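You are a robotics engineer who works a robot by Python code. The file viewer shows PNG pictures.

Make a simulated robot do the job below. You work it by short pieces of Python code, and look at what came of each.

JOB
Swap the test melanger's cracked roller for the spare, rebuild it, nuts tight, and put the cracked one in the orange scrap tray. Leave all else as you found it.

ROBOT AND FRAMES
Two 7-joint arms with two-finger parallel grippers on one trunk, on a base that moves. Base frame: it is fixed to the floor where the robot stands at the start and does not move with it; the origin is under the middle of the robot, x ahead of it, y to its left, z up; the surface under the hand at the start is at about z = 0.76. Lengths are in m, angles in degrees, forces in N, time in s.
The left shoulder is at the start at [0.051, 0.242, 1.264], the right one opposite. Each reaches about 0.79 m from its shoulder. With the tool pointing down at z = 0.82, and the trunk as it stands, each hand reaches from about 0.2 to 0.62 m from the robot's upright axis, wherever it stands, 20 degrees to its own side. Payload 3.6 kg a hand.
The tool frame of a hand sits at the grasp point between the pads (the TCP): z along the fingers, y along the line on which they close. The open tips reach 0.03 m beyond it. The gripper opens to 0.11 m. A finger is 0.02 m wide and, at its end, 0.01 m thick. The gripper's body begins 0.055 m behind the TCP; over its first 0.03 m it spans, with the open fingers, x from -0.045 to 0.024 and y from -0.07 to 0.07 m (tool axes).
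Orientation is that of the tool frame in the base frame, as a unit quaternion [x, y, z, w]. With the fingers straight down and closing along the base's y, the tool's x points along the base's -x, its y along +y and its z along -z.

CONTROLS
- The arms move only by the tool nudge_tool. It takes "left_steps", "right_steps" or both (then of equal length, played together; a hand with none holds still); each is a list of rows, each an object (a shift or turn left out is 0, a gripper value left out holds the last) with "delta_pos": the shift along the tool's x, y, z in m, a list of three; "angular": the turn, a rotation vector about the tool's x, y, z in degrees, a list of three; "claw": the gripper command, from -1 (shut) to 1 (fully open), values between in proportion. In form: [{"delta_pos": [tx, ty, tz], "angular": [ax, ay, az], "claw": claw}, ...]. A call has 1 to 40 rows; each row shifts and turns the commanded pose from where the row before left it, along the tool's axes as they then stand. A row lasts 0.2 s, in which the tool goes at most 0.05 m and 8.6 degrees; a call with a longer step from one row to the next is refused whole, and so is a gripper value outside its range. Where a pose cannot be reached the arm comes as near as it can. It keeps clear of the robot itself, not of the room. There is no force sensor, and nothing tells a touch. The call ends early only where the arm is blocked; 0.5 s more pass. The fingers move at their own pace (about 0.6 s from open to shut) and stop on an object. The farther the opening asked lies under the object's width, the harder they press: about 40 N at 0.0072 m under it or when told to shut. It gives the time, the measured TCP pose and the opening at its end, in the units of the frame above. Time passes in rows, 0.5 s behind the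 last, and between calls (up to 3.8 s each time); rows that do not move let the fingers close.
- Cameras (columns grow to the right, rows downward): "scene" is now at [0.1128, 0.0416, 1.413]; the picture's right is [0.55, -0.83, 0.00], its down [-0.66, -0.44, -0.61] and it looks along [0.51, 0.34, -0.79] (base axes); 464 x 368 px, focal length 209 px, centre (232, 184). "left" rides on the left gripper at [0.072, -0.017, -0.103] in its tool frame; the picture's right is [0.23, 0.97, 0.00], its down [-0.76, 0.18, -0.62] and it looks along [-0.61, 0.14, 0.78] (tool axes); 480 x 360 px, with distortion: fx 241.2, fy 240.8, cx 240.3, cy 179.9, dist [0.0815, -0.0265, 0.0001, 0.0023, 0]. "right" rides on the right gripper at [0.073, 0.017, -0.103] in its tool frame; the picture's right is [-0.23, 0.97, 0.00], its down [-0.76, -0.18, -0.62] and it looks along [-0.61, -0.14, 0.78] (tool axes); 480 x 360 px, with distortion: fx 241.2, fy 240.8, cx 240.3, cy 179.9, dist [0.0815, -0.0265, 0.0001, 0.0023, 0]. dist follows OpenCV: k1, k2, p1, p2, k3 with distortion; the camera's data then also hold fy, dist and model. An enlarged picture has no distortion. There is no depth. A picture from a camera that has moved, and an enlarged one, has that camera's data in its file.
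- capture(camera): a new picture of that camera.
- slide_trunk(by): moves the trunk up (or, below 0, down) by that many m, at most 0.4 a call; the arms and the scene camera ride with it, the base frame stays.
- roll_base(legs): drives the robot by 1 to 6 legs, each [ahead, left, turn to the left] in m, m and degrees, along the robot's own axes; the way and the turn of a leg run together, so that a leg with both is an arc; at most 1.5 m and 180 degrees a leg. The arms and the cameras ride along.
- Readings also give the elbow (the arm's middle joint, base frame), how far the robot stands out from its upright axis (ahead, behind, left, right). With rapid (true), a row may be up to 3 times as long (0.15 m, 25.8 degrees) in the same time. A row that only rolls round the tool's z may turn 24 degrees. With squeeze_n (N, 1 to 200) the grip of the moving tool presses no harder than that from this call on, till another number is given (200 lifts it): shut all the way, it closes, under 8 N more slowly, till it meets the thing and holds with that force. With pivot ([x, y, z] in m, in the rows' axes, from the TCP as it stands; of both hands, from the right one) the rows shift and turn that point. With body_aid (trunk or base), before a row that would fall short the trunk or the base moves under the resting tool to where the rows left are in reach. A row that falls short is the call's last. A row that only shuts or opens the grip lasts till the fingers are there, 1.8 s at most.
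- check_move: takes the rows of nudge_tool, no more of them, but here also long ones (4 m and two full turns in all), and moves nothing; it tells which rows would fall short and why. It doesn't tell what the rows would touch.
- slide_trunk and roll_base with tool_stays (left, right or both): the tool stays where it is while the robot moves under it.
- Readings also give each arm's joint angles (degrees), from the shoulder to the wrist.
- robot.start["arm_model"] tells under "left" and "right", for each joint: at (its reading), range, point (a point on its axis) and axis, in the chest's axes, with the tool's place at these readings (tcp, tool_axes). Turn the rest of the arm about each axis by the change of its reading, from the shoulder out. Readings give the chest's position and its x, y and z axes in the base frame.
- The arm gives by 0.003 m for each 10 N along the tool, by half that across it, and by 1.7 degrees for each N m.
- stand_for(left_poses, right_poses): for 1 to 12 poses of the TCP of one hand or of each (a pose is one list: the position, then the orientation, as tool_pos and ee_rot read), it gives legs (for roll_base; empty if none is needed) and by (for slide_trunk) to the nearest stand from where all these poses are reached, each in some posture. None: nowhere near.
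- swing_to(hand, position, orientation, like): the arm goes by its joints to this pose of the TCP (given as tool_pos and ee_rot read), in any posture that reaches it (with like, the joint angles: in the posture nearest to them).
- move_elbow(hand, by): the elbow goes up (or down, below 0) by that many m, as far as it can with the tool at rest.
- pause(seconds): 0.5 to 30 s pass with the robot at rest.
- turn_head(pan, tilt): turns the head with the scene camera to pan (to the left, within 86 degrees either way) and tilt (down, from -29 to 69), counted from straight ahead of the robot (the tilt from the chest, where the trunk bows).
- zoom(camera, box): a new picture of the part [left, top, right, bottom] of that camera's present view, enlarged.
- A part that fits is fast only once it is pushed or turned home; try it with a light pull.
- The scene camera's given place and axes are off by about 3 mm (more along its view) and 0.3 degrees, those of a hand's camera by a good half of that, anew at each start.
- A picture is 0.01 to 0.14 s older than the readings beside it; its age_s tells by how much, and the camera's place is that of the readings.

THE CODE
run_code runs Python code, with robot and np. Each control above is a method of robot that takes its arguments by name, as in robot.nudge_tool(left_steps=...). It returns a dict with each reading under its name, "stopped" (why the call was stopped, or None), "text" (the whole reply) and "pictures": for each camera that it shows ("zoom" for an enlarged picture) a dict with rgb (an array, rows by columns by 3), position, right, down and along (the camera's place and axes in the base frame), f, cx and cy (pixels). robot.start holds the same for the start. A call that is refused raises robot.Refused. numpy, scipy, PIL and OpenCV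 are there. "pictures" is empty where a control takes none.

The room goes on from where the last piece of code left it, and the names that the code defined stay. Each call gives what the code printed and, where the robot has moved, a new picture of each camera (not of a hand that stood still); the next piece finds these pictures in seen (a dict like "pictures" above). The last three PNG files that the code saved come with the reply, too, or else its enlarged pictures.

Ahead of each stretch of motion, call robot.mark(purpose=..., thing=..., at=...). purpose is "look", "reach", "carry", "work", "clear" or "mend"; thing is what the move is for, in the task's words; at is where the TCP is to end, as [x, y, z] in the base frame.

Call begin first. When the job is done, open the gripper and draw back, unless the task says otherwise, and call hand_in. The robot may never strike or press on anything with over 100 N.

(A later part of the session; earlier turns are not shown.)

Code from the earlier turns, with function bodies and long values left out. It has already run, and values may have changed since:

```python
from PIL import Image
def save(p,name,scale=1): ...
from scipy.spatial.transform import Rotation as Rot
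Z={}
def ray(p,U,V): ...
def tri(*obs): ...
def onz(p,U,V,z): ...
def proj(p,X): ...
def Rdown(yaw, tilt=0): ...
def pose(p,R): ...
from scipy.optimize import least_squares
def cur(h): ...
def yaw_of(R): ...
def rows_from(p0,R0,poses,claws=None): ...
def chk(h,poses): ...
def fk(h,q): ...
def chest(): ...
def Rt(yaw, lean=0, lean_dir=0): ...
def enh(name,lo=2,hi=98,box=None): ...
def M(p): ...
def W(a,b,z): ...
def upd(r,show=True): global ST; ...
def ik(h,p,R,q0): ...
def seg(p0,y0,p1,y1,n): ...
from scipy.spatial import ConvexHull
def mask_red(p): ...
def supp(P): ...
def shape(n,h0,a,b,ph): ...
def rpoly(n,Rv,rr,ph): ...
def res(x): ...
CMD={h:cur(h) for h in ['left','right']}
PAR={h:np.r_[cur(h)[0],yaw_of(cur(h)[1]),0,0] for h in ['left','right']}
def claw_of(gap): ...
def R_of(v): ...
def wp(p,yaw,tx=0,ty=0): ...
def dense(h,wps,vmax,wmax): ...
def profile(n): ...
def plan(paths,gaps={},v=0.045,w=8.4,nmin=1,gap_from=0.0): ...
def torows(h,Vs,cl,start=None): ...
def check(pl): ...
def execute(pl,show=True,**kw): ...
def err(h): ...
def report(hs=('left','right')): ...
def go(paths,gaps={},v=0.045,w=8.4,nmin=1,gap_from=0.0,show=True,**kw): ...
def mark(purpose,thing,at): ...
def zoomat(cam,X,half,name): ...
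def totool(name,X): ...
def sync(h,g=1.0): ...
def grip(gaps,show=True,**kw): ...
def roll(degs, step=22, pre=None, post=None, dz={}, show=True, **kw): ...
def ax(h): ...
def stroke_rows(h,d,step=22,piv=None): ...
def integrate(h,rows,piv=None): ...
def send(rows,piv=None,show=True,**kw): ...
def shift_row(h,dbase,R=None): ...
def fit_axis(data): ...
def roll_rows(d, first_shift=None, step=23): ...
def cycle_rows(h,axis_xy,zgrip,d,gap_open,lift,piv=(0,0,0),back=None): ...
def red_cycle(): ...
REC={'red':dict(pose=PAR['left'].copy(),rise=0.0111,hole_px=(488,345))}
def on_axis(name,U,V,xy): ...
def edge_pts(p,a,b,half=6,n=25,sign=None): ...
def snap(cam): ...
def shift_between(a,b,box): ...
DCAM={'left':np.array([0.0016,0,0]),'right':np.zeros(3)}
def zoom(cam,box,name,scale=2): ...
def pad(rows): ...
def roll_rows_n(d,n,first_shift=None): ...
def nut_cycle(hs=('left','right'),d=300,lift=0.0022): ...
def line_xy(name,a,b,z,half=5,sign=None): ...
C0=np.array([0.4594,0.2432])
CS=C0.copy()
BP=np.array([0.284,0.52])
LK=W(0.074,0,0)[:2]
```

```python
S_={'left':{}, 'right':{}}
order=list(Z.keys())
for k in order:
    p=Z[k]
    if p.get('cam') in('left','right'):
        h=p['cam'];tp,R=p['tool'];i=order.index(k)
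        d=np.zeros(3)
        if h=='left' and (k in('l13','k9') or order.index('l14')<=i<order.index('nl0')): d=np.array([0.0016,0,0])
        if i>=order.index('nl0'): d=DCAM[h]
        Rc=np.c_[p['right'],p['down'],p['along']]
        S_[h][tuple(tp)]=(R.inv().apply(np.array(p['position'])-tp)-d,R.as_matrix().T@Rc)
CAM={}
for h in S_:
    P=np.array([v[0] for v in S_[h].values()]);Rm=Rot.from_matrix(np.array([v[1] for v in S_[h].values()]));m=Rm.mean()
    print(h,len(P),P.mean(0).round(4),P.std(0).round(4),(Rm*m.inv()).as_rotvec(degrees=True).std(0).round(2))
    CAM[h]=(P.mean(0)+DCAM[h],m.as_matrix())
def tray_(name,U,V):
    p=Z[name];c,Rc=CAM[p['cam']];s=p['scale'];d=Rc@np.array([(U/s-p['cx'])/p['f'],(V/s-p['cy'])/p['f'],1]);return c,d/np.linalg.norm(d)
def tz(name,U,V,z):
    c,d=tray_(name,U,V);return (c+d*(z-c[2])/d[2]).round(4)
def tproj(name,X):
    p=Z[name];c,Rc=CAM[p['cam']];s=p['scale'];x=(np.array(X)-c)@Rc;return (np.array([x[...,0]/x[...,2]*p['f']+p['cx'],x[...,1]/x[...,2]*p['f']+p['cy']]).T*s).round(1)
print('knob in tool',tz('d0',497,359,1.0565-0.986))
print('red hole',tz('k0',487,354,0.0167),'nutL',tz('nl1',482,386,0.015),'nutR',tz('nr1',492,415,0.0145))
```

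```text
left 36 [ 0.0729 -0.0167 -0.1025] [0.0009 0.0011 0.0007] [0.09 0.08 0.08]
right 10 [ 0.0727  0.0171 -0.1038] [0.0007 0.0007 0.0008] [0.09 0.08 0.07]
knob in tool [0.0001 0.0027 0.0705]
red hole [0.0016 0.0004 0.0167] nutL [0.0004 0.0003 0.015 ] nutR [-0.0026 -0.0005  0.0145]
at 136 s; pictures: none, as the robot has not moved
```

```python
def setpos(h,p): 
    PAR[h][:3]=p;CMD[h]=(PAR[h][:3].copy(),CMD[h][1])
LK=np.array([0.5327,0.2490])
setpos('left',np.r_[LK,0]-CMD['left'][1].apply([0.0001,0.0025,0])+[0,0,1.0568])
r=go({'left':[wp([*LK,1.03],-54),wp([*LK,1.0025],-54)]},v=0.02)
zoom('left',[170,90,310,195],'d2');print(tproj('d2',[0,0,0.0165]),tproj('d2',[0,0,0.03]))
zoomat('scene',[*LK,1.0],45,'sd2')
```

```text
t 137.1 left pos [0.5355 0.2488 1.004 ] cmd [  0.5327   0.249    1.0025 -54.       0.       0.    ] err mm [ 2.8 -0.2  1.5] deg [ 0.1  0.1 -0. ] gap 0.0446 q [50.7, 46.4, -51.8, 124.7, 120.1, -138.5, 69.3]
[477.1 438.5] [477.6 358.3]
at 137 s; pictures: scene, left, d2.png, sd2.png
```

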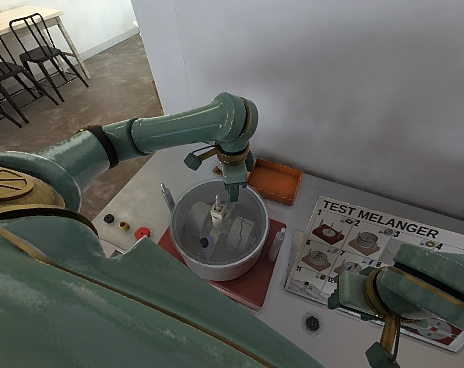

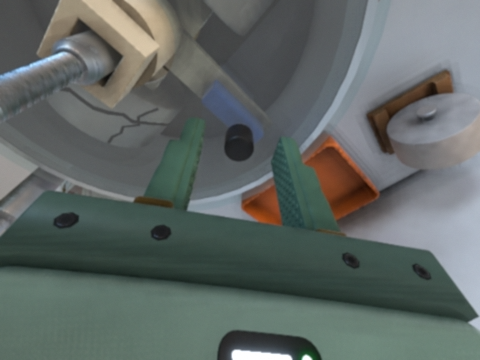

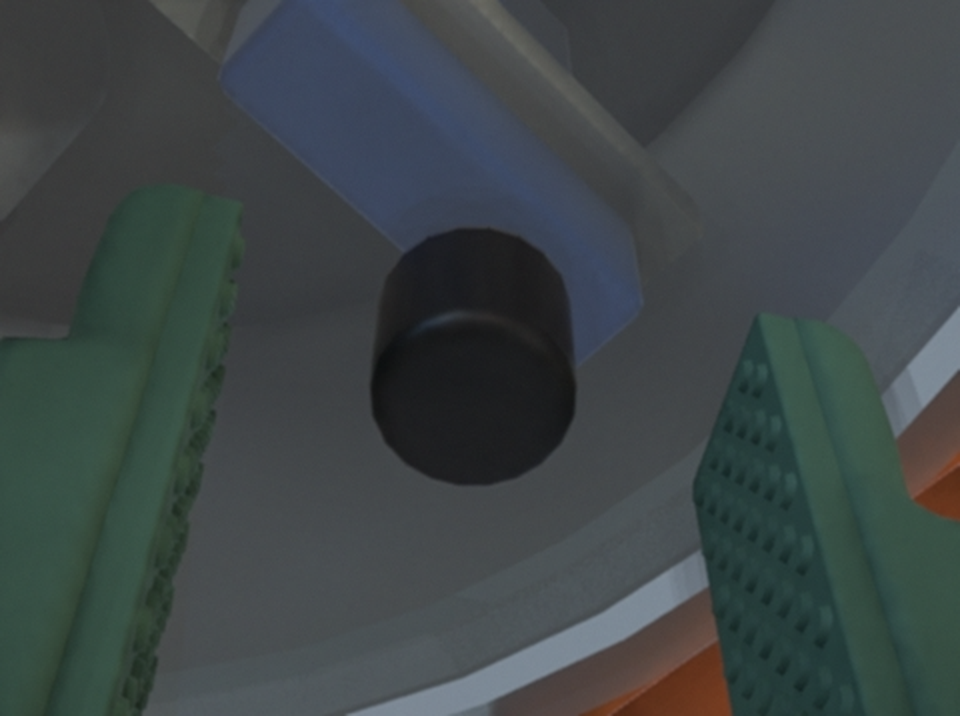

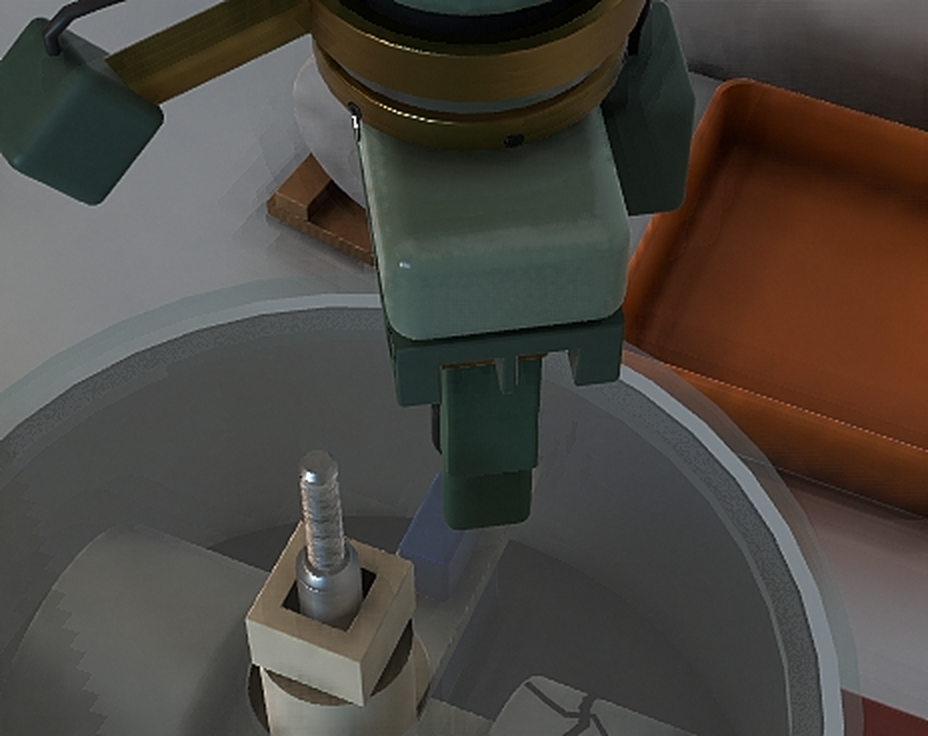

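```python
r=send({'left':[{'delta_pos':[0.0015,-0.0003,0.004],'claw':claw_of(0.028)},{},{'claw':-1.0}]})
zoom('left',[170,90,310,195],'d3')
Z['dfull0']=snap('left');zoomat('scene',[*CS,0.97],70,'sd3')
REC['lid']=dict(pose=PAR['left'].copy(),actual=cur('left')[0].copy())
LK=PAR['left'][:2].copy()
LP=np.array([0.624,0.566])
mark('carry','lid',[*LP,0.80])
r=go({'left':[wp([*LK,PAR['left'][2]+0.02],-54)]},v=0.008)
zoom('left',[170,90,310,195],'d4');zoomat('scene',[*CS,0.97],70,'sd4')
```

```text
t 138.6 left pos [0.5347 0.2497 1.0007] cmd [  0.5316   0.25     0.9985 -54.       0.       0.    ] err mm [ 3.1 -0.3  2.2] deg [0.2 0.2 0.1] gap 0.0167 q [49.7, 46.7, -51.4, 124.8, 119.1, -138.1, 68.6]
t 139.7 left pos [0.5345 0.2518 1.0196] cmd [  0.5316   0.25     1.0185 -54.       0.       0.    ] err mm [2.9 1.8 1.1] deg [ 0.1 -0.3 -0. ] gap 0.0167 q [54.5, 48.0, -53.2, 126.0, 123.4, -138.5, 70.9]
at 140 s; pictures: scene, left, sd3.png, d4.png, sd4.png
```

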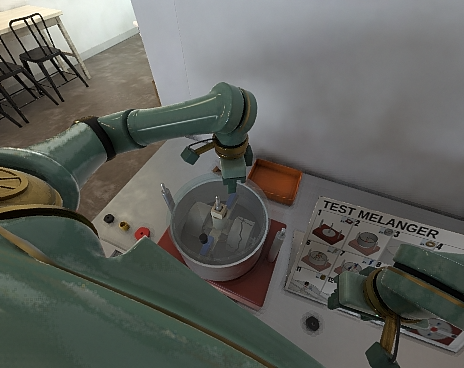

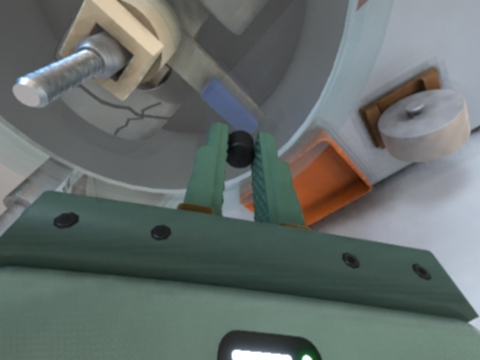

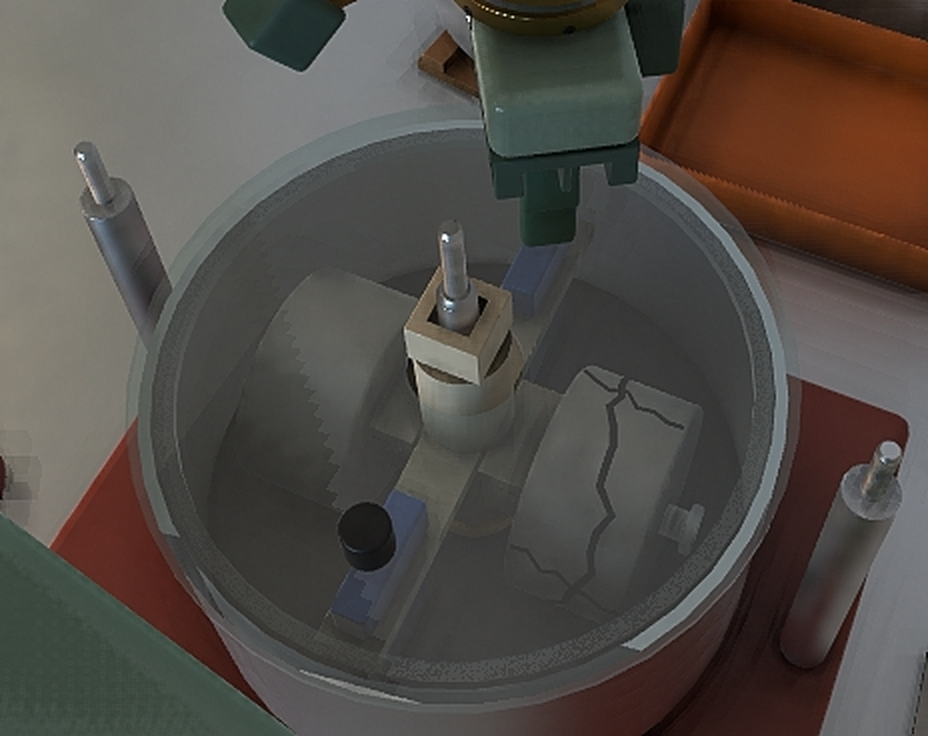

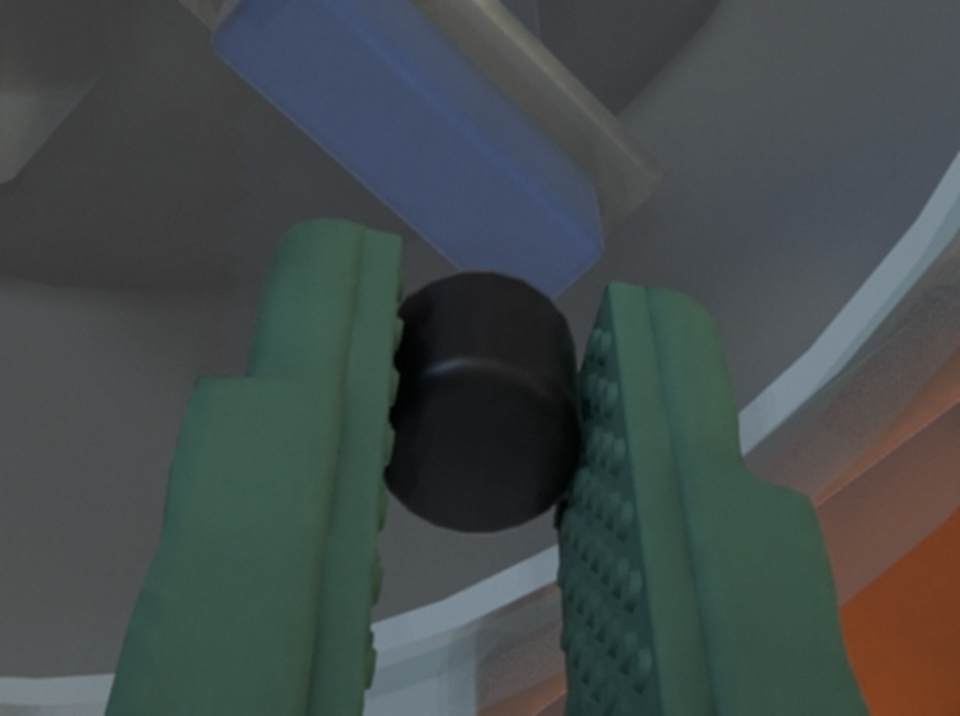

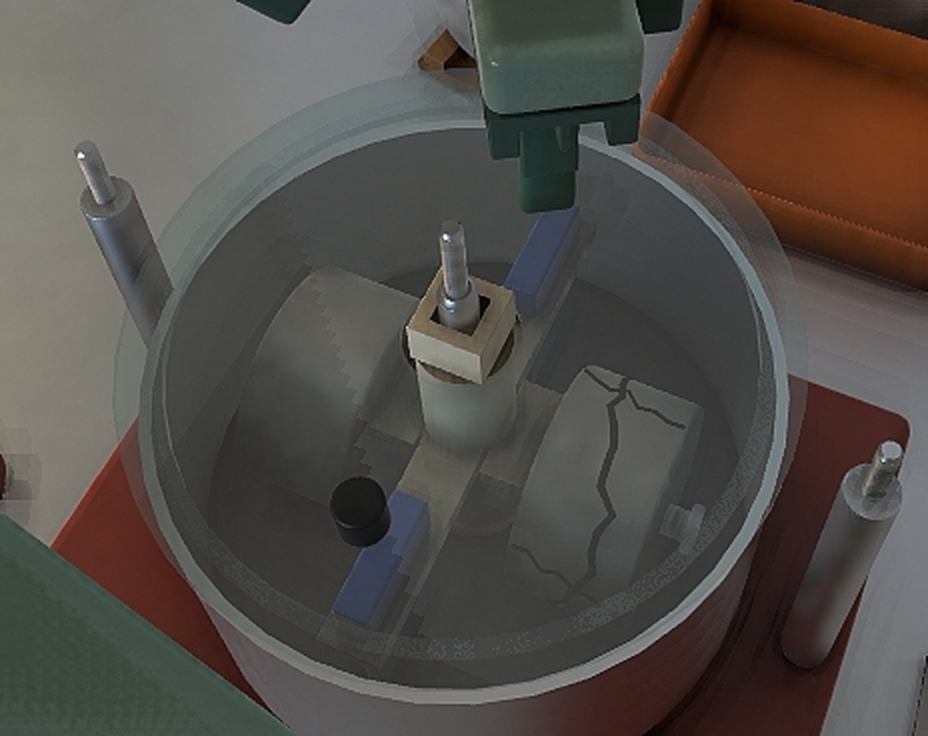

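```python
zoomat('scene',[*CS,0.99],22,'sd5')
zoom('left',[40,0,220,135],'d5')
```

```text
at 140 s; pictures: sd5.png, d5.png
```

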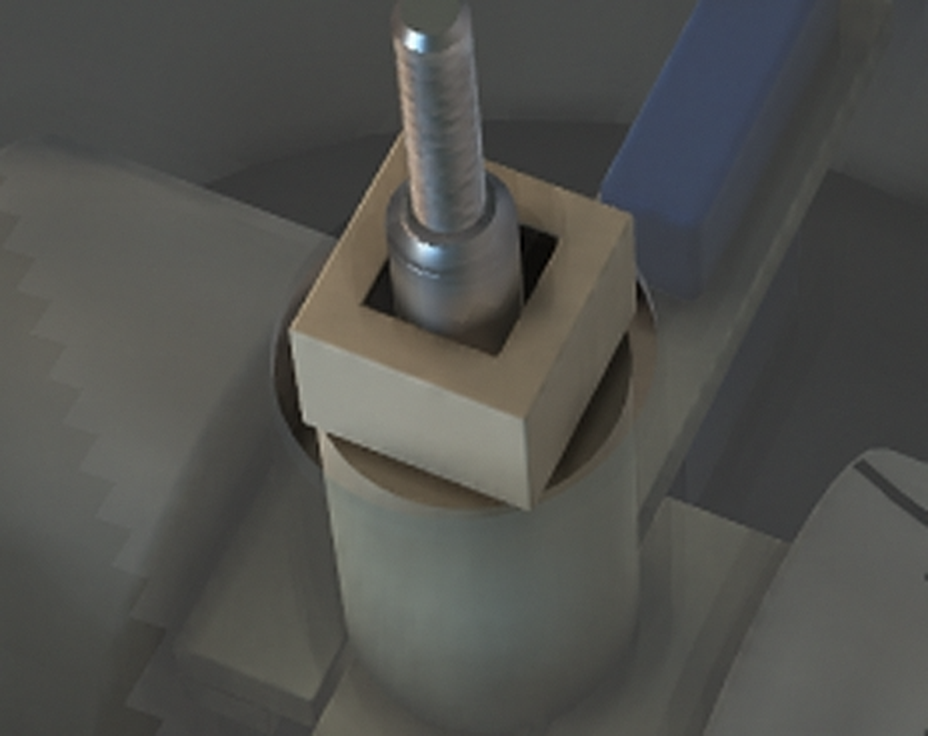

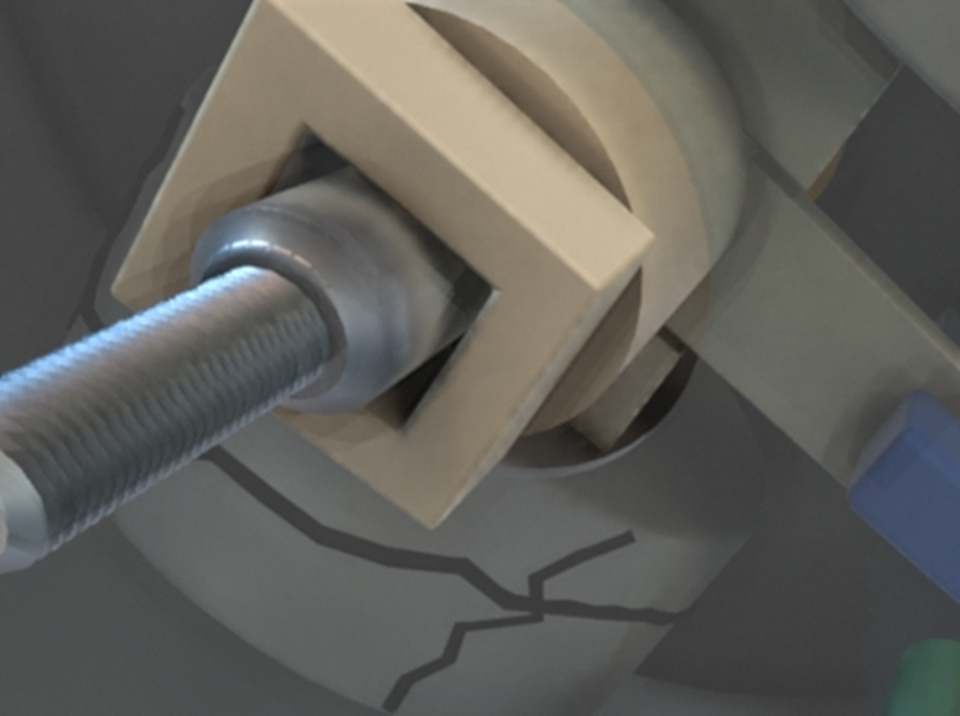

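```python
sq={'sd5':{(-1,1):(291,331),(-1,-1):(525,420),(1,-1):(634,216)},'d5':{(1,1):(598,289),(1,-1):(430,526),(-1,-1):(112,291)}}
arc={'sd5':[(275,385),(308,462),(420,507),(480,513),(560,492),(640,412),(659,345),(641,272),(300,287)],'d5':[(500,468),(560,478),(640,442),(696,358),(702,215),(652,100),(570,0)]}
def fit_hole(sq,arc,z0=0.99):
    out={}
    for k in sq:
        P={s:onz(k,*uv,1.005) for s,uv in sq[k].items()}
        c=np.mean([P[s][:2]-(W(s[0]*.014,s[1]*.014,0)[:2]-C0) for s in P],0);out[k]=c;print(k,'square centre',c.round(4))
    def res(x):
        r=[]
        for k in arc:
            for uv in arc[k]:
                o,d=ray(k,*uv);p=o+d*(x[2]-o[2])/d[2];r.append(np.linalg.norm(p[:2]-out[k]-x[:2])-x[3])
        return np.array(r)*1000
    s=least_squares(res,[0,0,z0,0.0215]);print('hole - square',s.x.round(4),np.abs(s.fun).mean().round(2));return s.x
fit_hole(sq,arc)
```

```text
sd5 square centre [0.4624 0.2442]
d5 square centre [0.4586 0.2409]
hole - square [0.0023 0.0021 0.9845 0.0214] 0.36
at 140 s; pictures: none, as the robot has not moved
```

```python
LK=LK+np.array([-0.0022,-0.0022])
r=go({'left':[wp([*LK,PAR['left'][2]+0.001],-54)]},v=0.008)
zoomat('scene',[*CS,0.99],22,'sd6')
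zoom('left',[40,0,220,135],'d6')
```

```text
t 140.5 left pos [0.5318 0.2482 1.023 ] cmd [  0.5294   0.2478   1.0195 -54.       0.       0.    ] err mm [2.4 0.4 3.5] deg [ 0.1 -0.1 -0.1] gap 0.0167 q [55.2, 48.0, -53.8, 126.5, 124.1, -138.3, 71.8]
at 141 s; pictures: scene, left, sd6.png, d6.png
```

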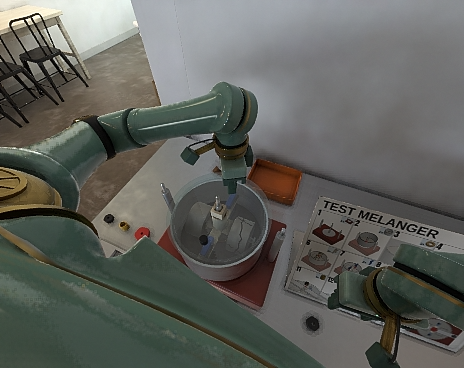

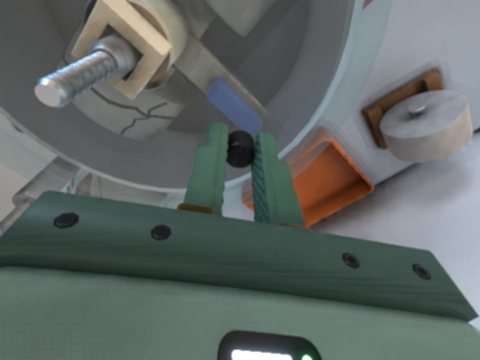

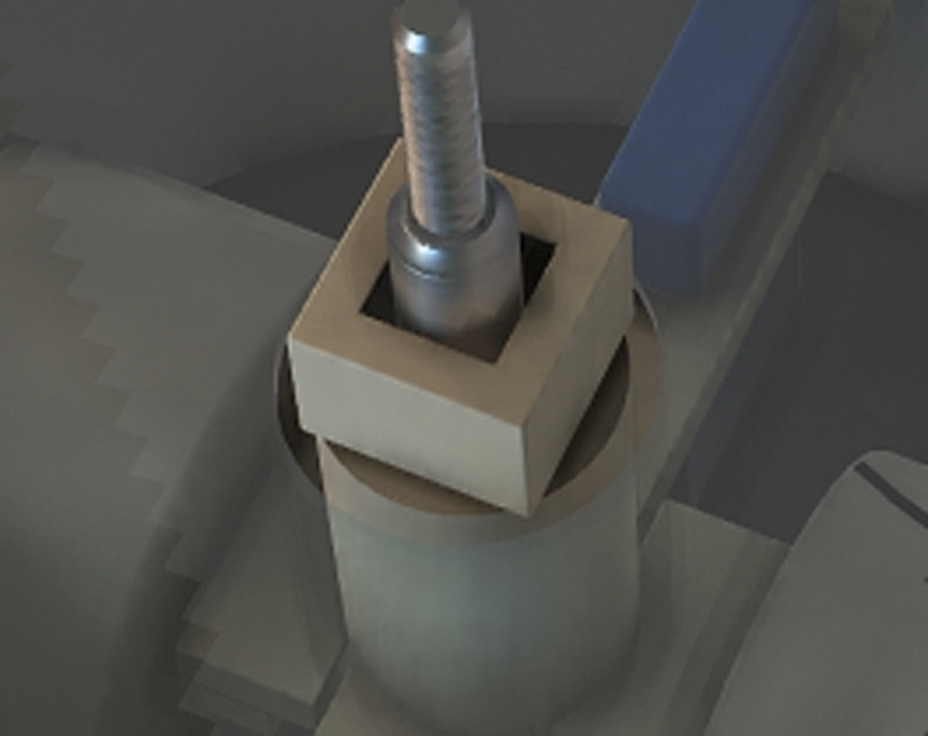

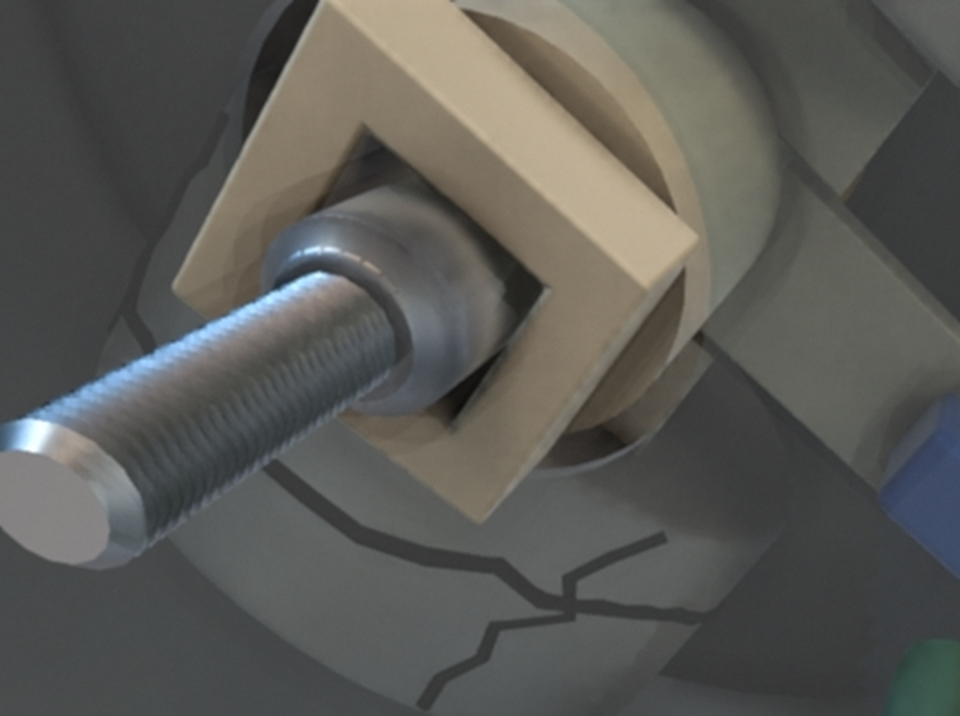

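```python
sq={'sd6':{(-1,1):(289,336),(-1,-1):(521,426),(1,-1):(631,222)},'d6':{(1,1):(646,291),(1,-1):(482,521),(-1,-1):(174,290)}}
arc={'sd6':[(274,395),(320,497),(400,538),(480,543),(560,522),(640,440),(665,365),(645,290),(287,330)],'d6':[(535,474),(580,477),(640,443),(698,360),(706,240),(668,125),(570,0),(240,120),(283,0)]}
fit_hole(sq,arc)
```

```text
sd6 square centre [0.4619 0.2443]
d6 square centre [0.4586 0.2418]
hole - square [-0.0005 -0.0003  0.9865  0.0216] 0.31
at 141 s; pictures: none, as the robot has not moved
```

```python
REC['lid']['centred']=PAR['left'].copy()
r=go({'left':[wp([*LK,1.055],-54)]},v=0.009)
zoomat('scene',[*CS,0.99],40,'sd7')
zoom('left',[40,0,220,135],'d7')
```

```text
t 142.0 left pos [0.5317 0.2494 1.0568] cmd [  0.5294   0.2478   1.055  -54.       0.       0.    ] err mm [2.3 1.6 1.8] deg [0.  0.  0.1] gap 0.0167 q [62.0, 49.1, -55.1, 127.3, 132.3, -140.6, 76.0]
at 142 s; pictures: scene, left, sd7.png, d7.png
```

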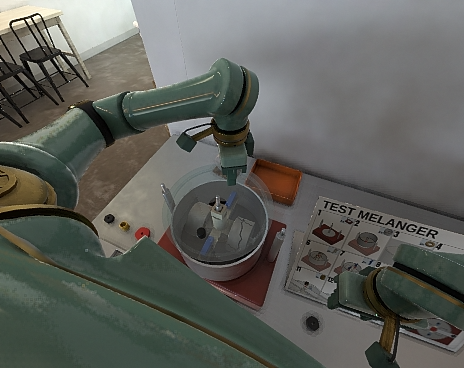

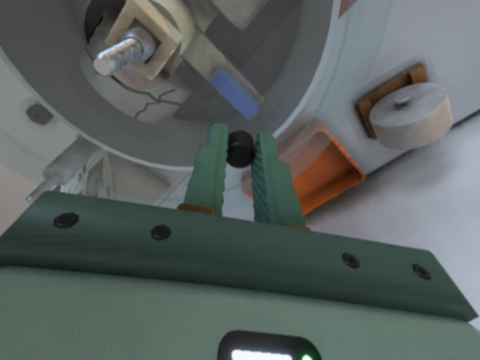

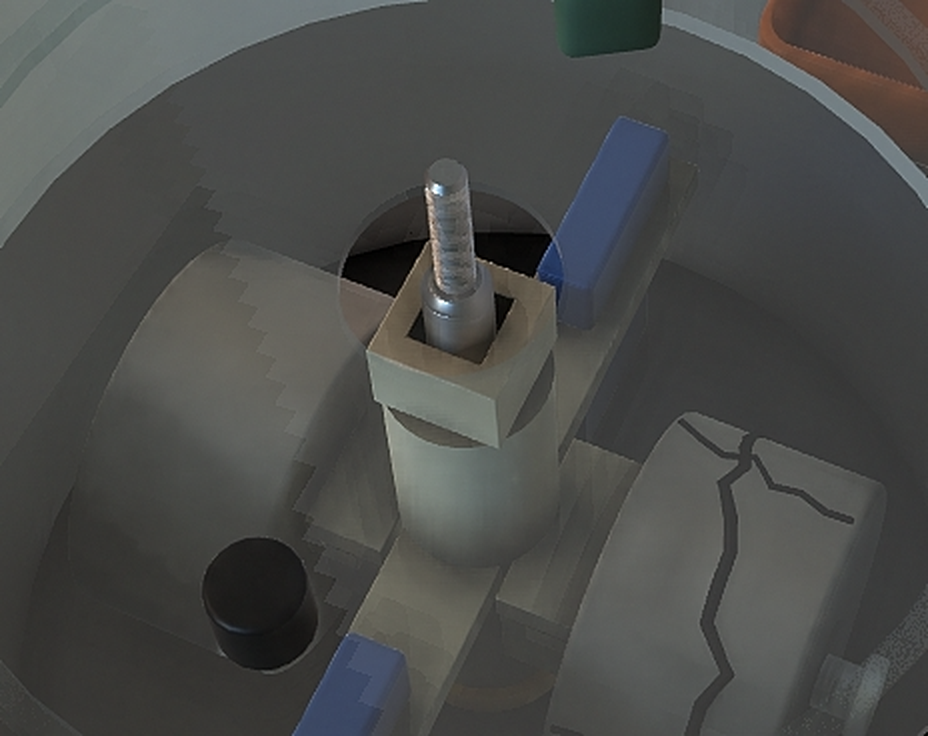

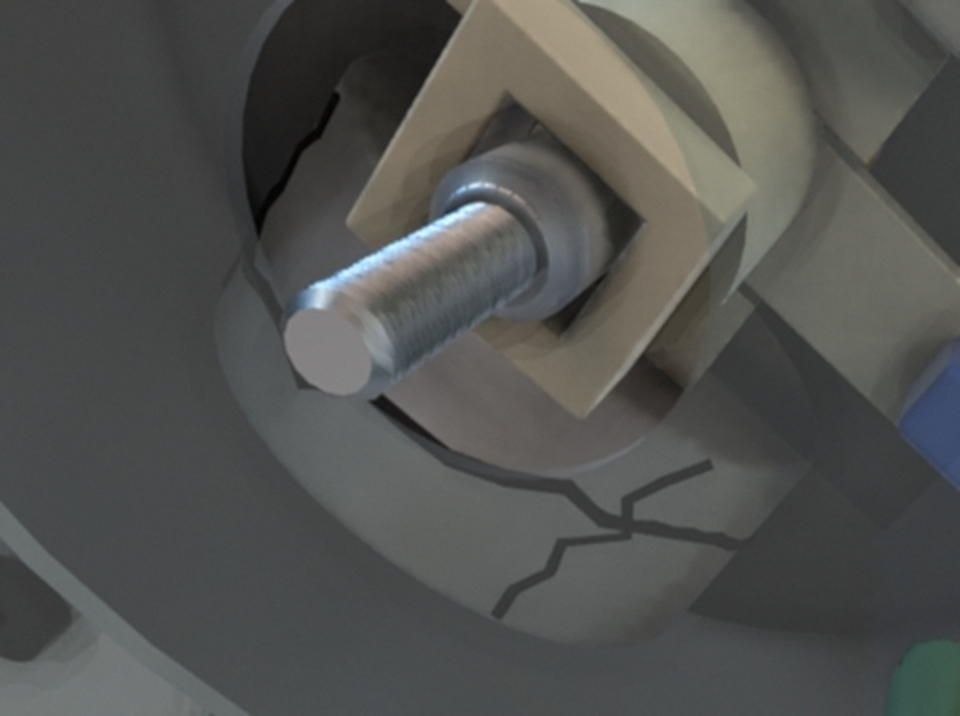

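```python
LIDPATH=[wp([*LK,1.122],-54),wp([0.555,0.32,1.13],-54),wp([0.612,0.53,1.10],-54),wp([*LP,0.96],-54),wp([*LP,0.822],-54)]
r=go({'left':LIDPATH},v=0.036)
zoom('left',[170,90,310,195],'d8')
zoom('scene',[160,170,285,285],'sd8')
```

```text
t 146.5 left pos [0.6246 0.5692 0.826 ] cmd [  0.624   0.566   0.822 -54.      0.      0.   ] err mm [0.6 3.2 4. ] deg [ 0.  0. -0.] gap 0.0167 q [36.1, 58.5, -44.9, 63.0, 93.4, -83.4, -27.5]
at 147 s; pictures: scene, left, d8.png, sd8.png
```

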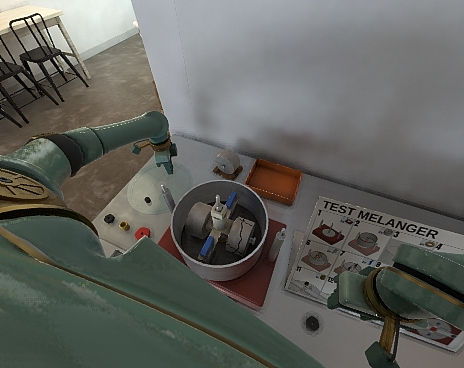

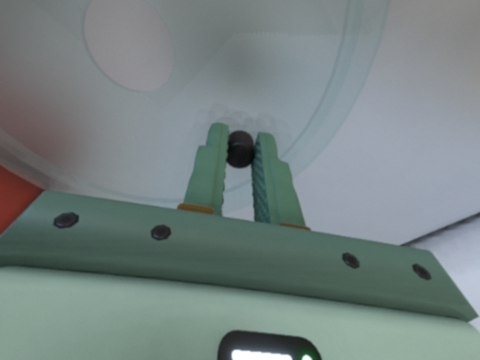

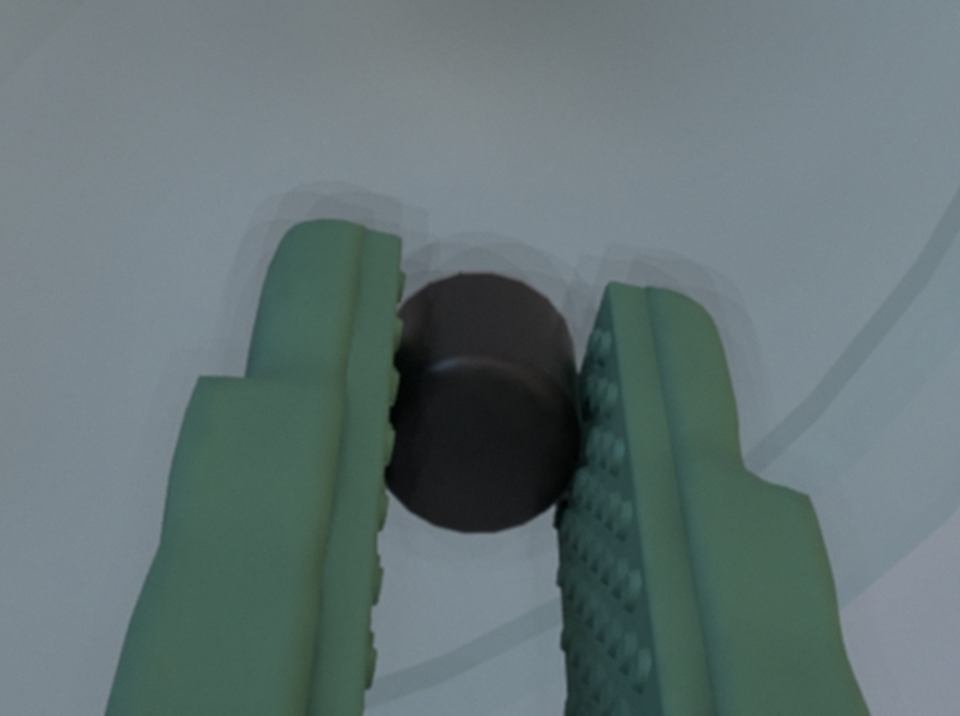

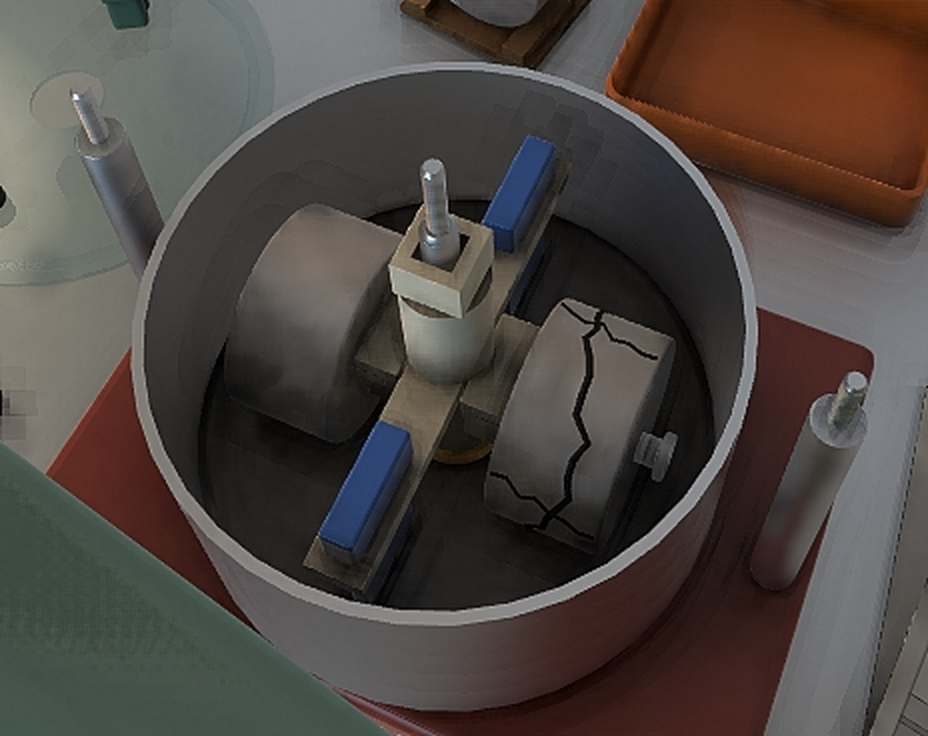

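```python
r=go({'left':[wp([*LP,0.7995],-54)]},v=0.007)
Z['lidfull']=snap('left')
zoom('left',[60,0,200,105],'d9')
```

```text
t 147.9 left pos [0.6263 0.5677 0.804 ] cmd [  0.624    0.566    0.7995 -54.       0.       0.    ] err mm [2.3 1.7 4.5] deg [ 0.2  0.4 -0.1] gap 0.0167 q [36.7, 54.9, -45.2, 57.3, 91.3, -81.4, -30.8]
at 148 s; pictures: scene, left, d9.png
```

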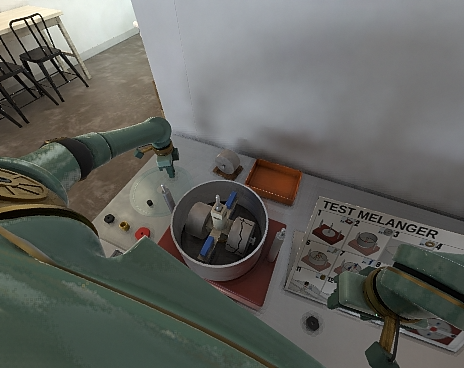

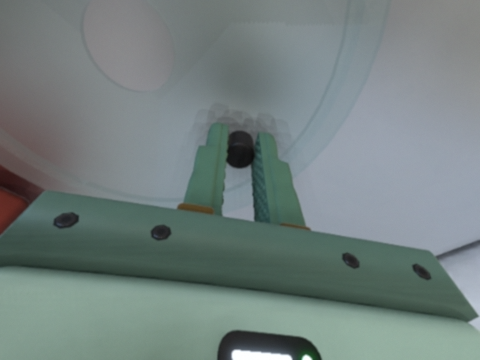

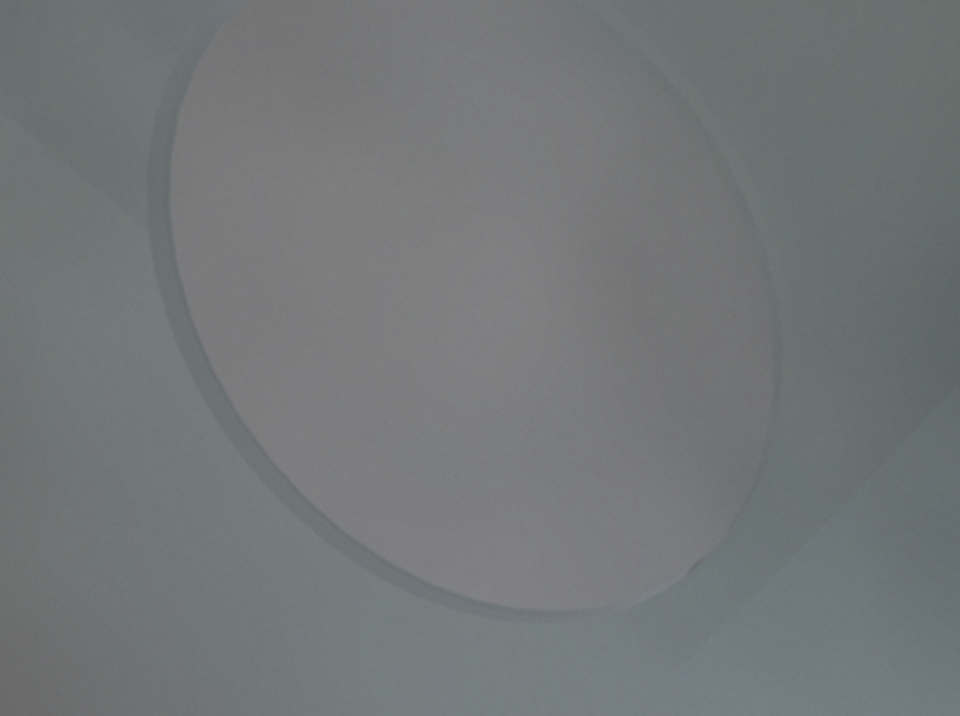

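```python
REC['lid']['table']=PAR['left'].copy();REC['lid']['table_actual']=cur('left')[0].copy()
mark('clear','lid',[0.60,0.53,1.0])
grip({'left':0.045})
zoom('left',[170,90,310,195],'d10');Z['lidfull2']=snap('left')
zoomat('scene',W(-0.03,-0.03,0.92),30,'sc0')
zoomat('scene',W(-0.075,0,0.92),22,'sc1')
```

```text
t 148.4 left pos [0.6263 0.5689 0.8027] cmd [  0.624    0.566    0.7995 -54.       0.       0.    ] err mm [2.3 2.9 3.2] deg [-0.3  0.3 -0. ] gap 0.0448 q [36.6, 54.8, -45.0, 56.8, 91.6, -81.1, -31.5]
at 148 s; pictures: scene, left, d10.png, sc0.png, sc1.png
```

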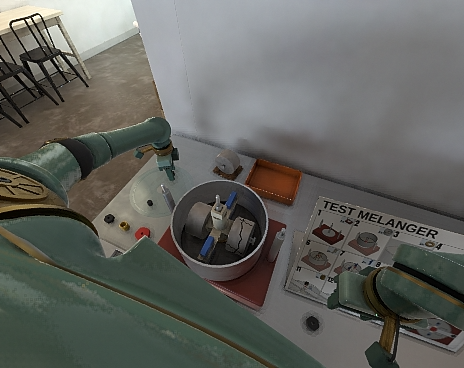

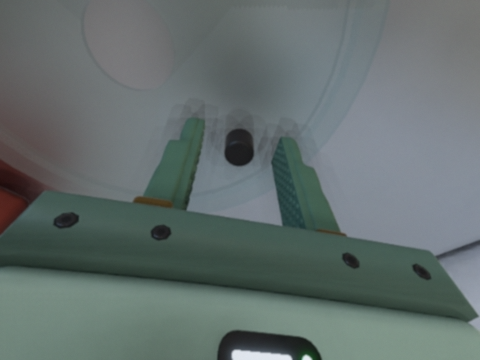

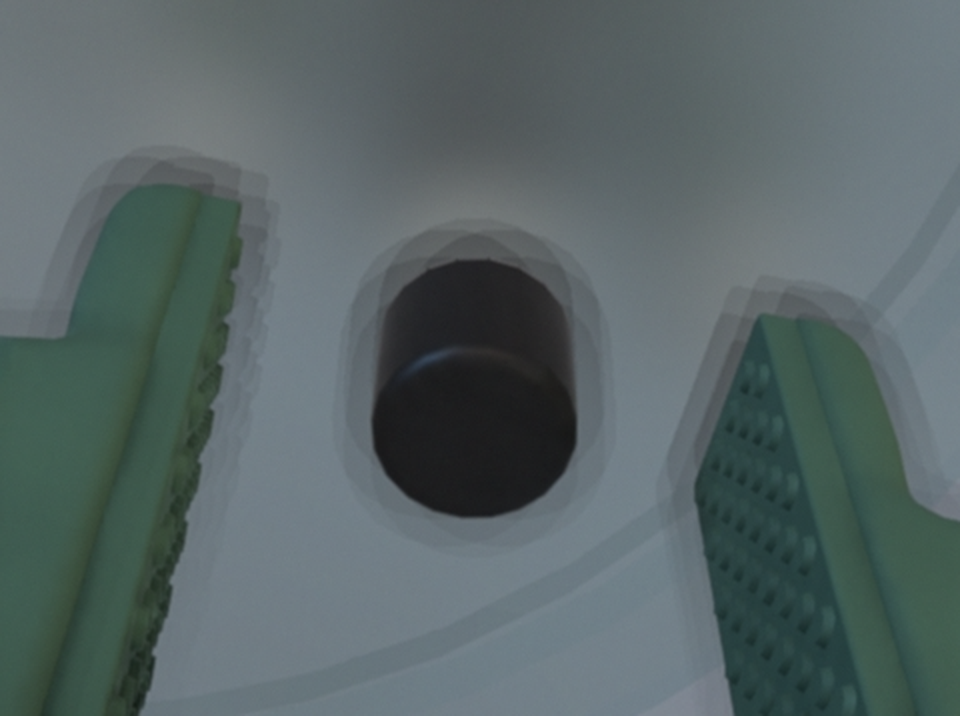

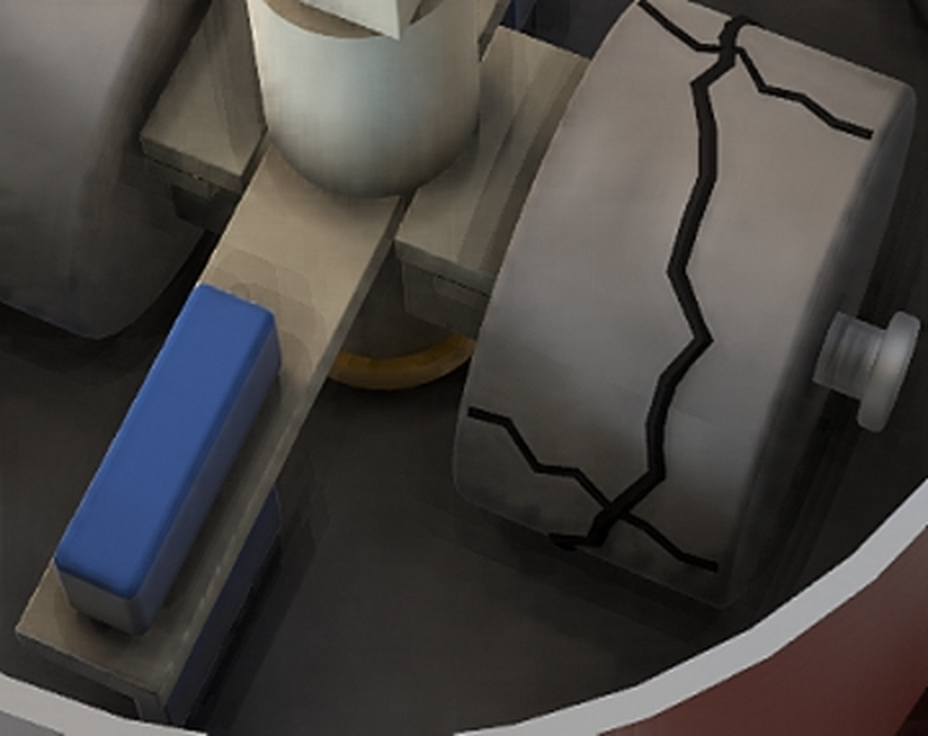

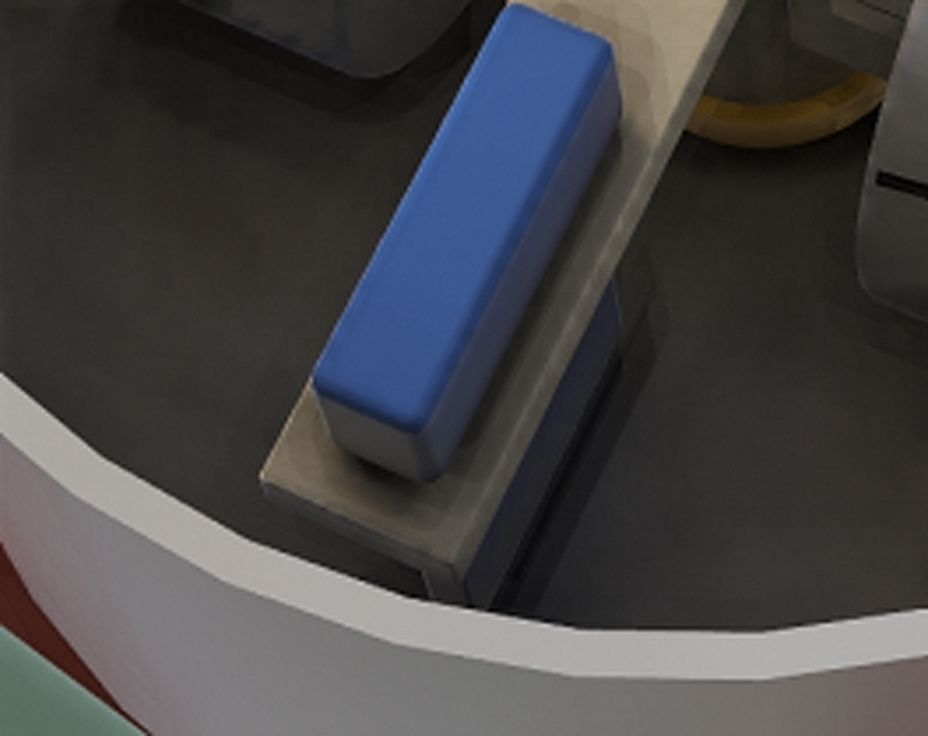

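```python
import itertools
from PIL import ImageDraw
def box(x,y,z): return np.array(list(itertools.product(x,y,z)),float)
def cyl(r,z0,z1,n=24):
    t=np.linspace(0,2*np.pi,n,endpoint=False);return np.r_[np.c_[r*np.cos(t),r*np.sin(t),np.full(n,z0)],np.c_[r*np.cos(t),r*np.sin(t),np.full(n,z1)]]
def gmodel(h,gap):
    c,Rc=CAM[h]
    G={'rail':box([-0.024,0.024],[-0.07,0.07],[-0.072,-0.055]),'house':box([-0.026,0.026],[-0.068,0.068],[-0.11,-0.072]),
       'box':box([-0.047,-0.025],[-0.022,0.022],[-0.122,-0.078]),'fl1':cyl(0.034,-0.13,-0.11),'fl2':cyl(0.041,-0.152,-0.13),'wrist':cyl(0.04,-0.22,-0.152),
       'cam':c+box([-0.014,0.014],[-0.014,0.014],[-0.028,0.0])@Rc.T,
       'mount':np.r_[box([0.035,0.04],[-0.012+c[1]*.5,0.012+c[1]*.5],[-0.15,-0.135]),box([0.075,0.08],[c[1]-0.012,c[1]+0.01],[-0.128,-0.115])]}
    for s in(-1,1):
        G['tip%d'%s]=box([-0.01,0.01],[s*gap/2,s*(gap/2+0.011)],[0.005,0.03]);G['fin%d'%s]=box([-0.011,0.011],[s*gap/2,s*(gap/2+0.02)],[-0.055,0.005])
    return G
def overlay(name,parts,out):
    p=Z[name];im=Image.fromarray(p['rgb']).resize((p['rgb'].shape[1]*2,p['rgb'].shape[0]*2),Image.LANCZOS);d=ImageDraw.Draw(im)
    for P in parts:
        uv=proj(name,P);hh=uv[ConvexHull(uv).vertices];d.line([tuple(x) for x in np.r_[hh,hh[:1]]],fill=(255,255,0),width=1)
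    im.save(out)
for k,pos,yw,g in [('s7',(0.4594,0.2413,1.1128),-265.3,0.07),('sb2',(0.4589,0.244,1.0215),-85.6,0.0436),('sd2',(0.5345,0.2488,1.004),-54,0.045)]:
    overlay(k,[Rdown(yw).apply(P)+np.array(pos)+[0.003,0.001,0.001] for P in gmodel('left',g).values()],'o_'+k+'.png')
```

```text
at 148 s; pictures: o_s7.png, o_sb2.png, o_sd2.png
```

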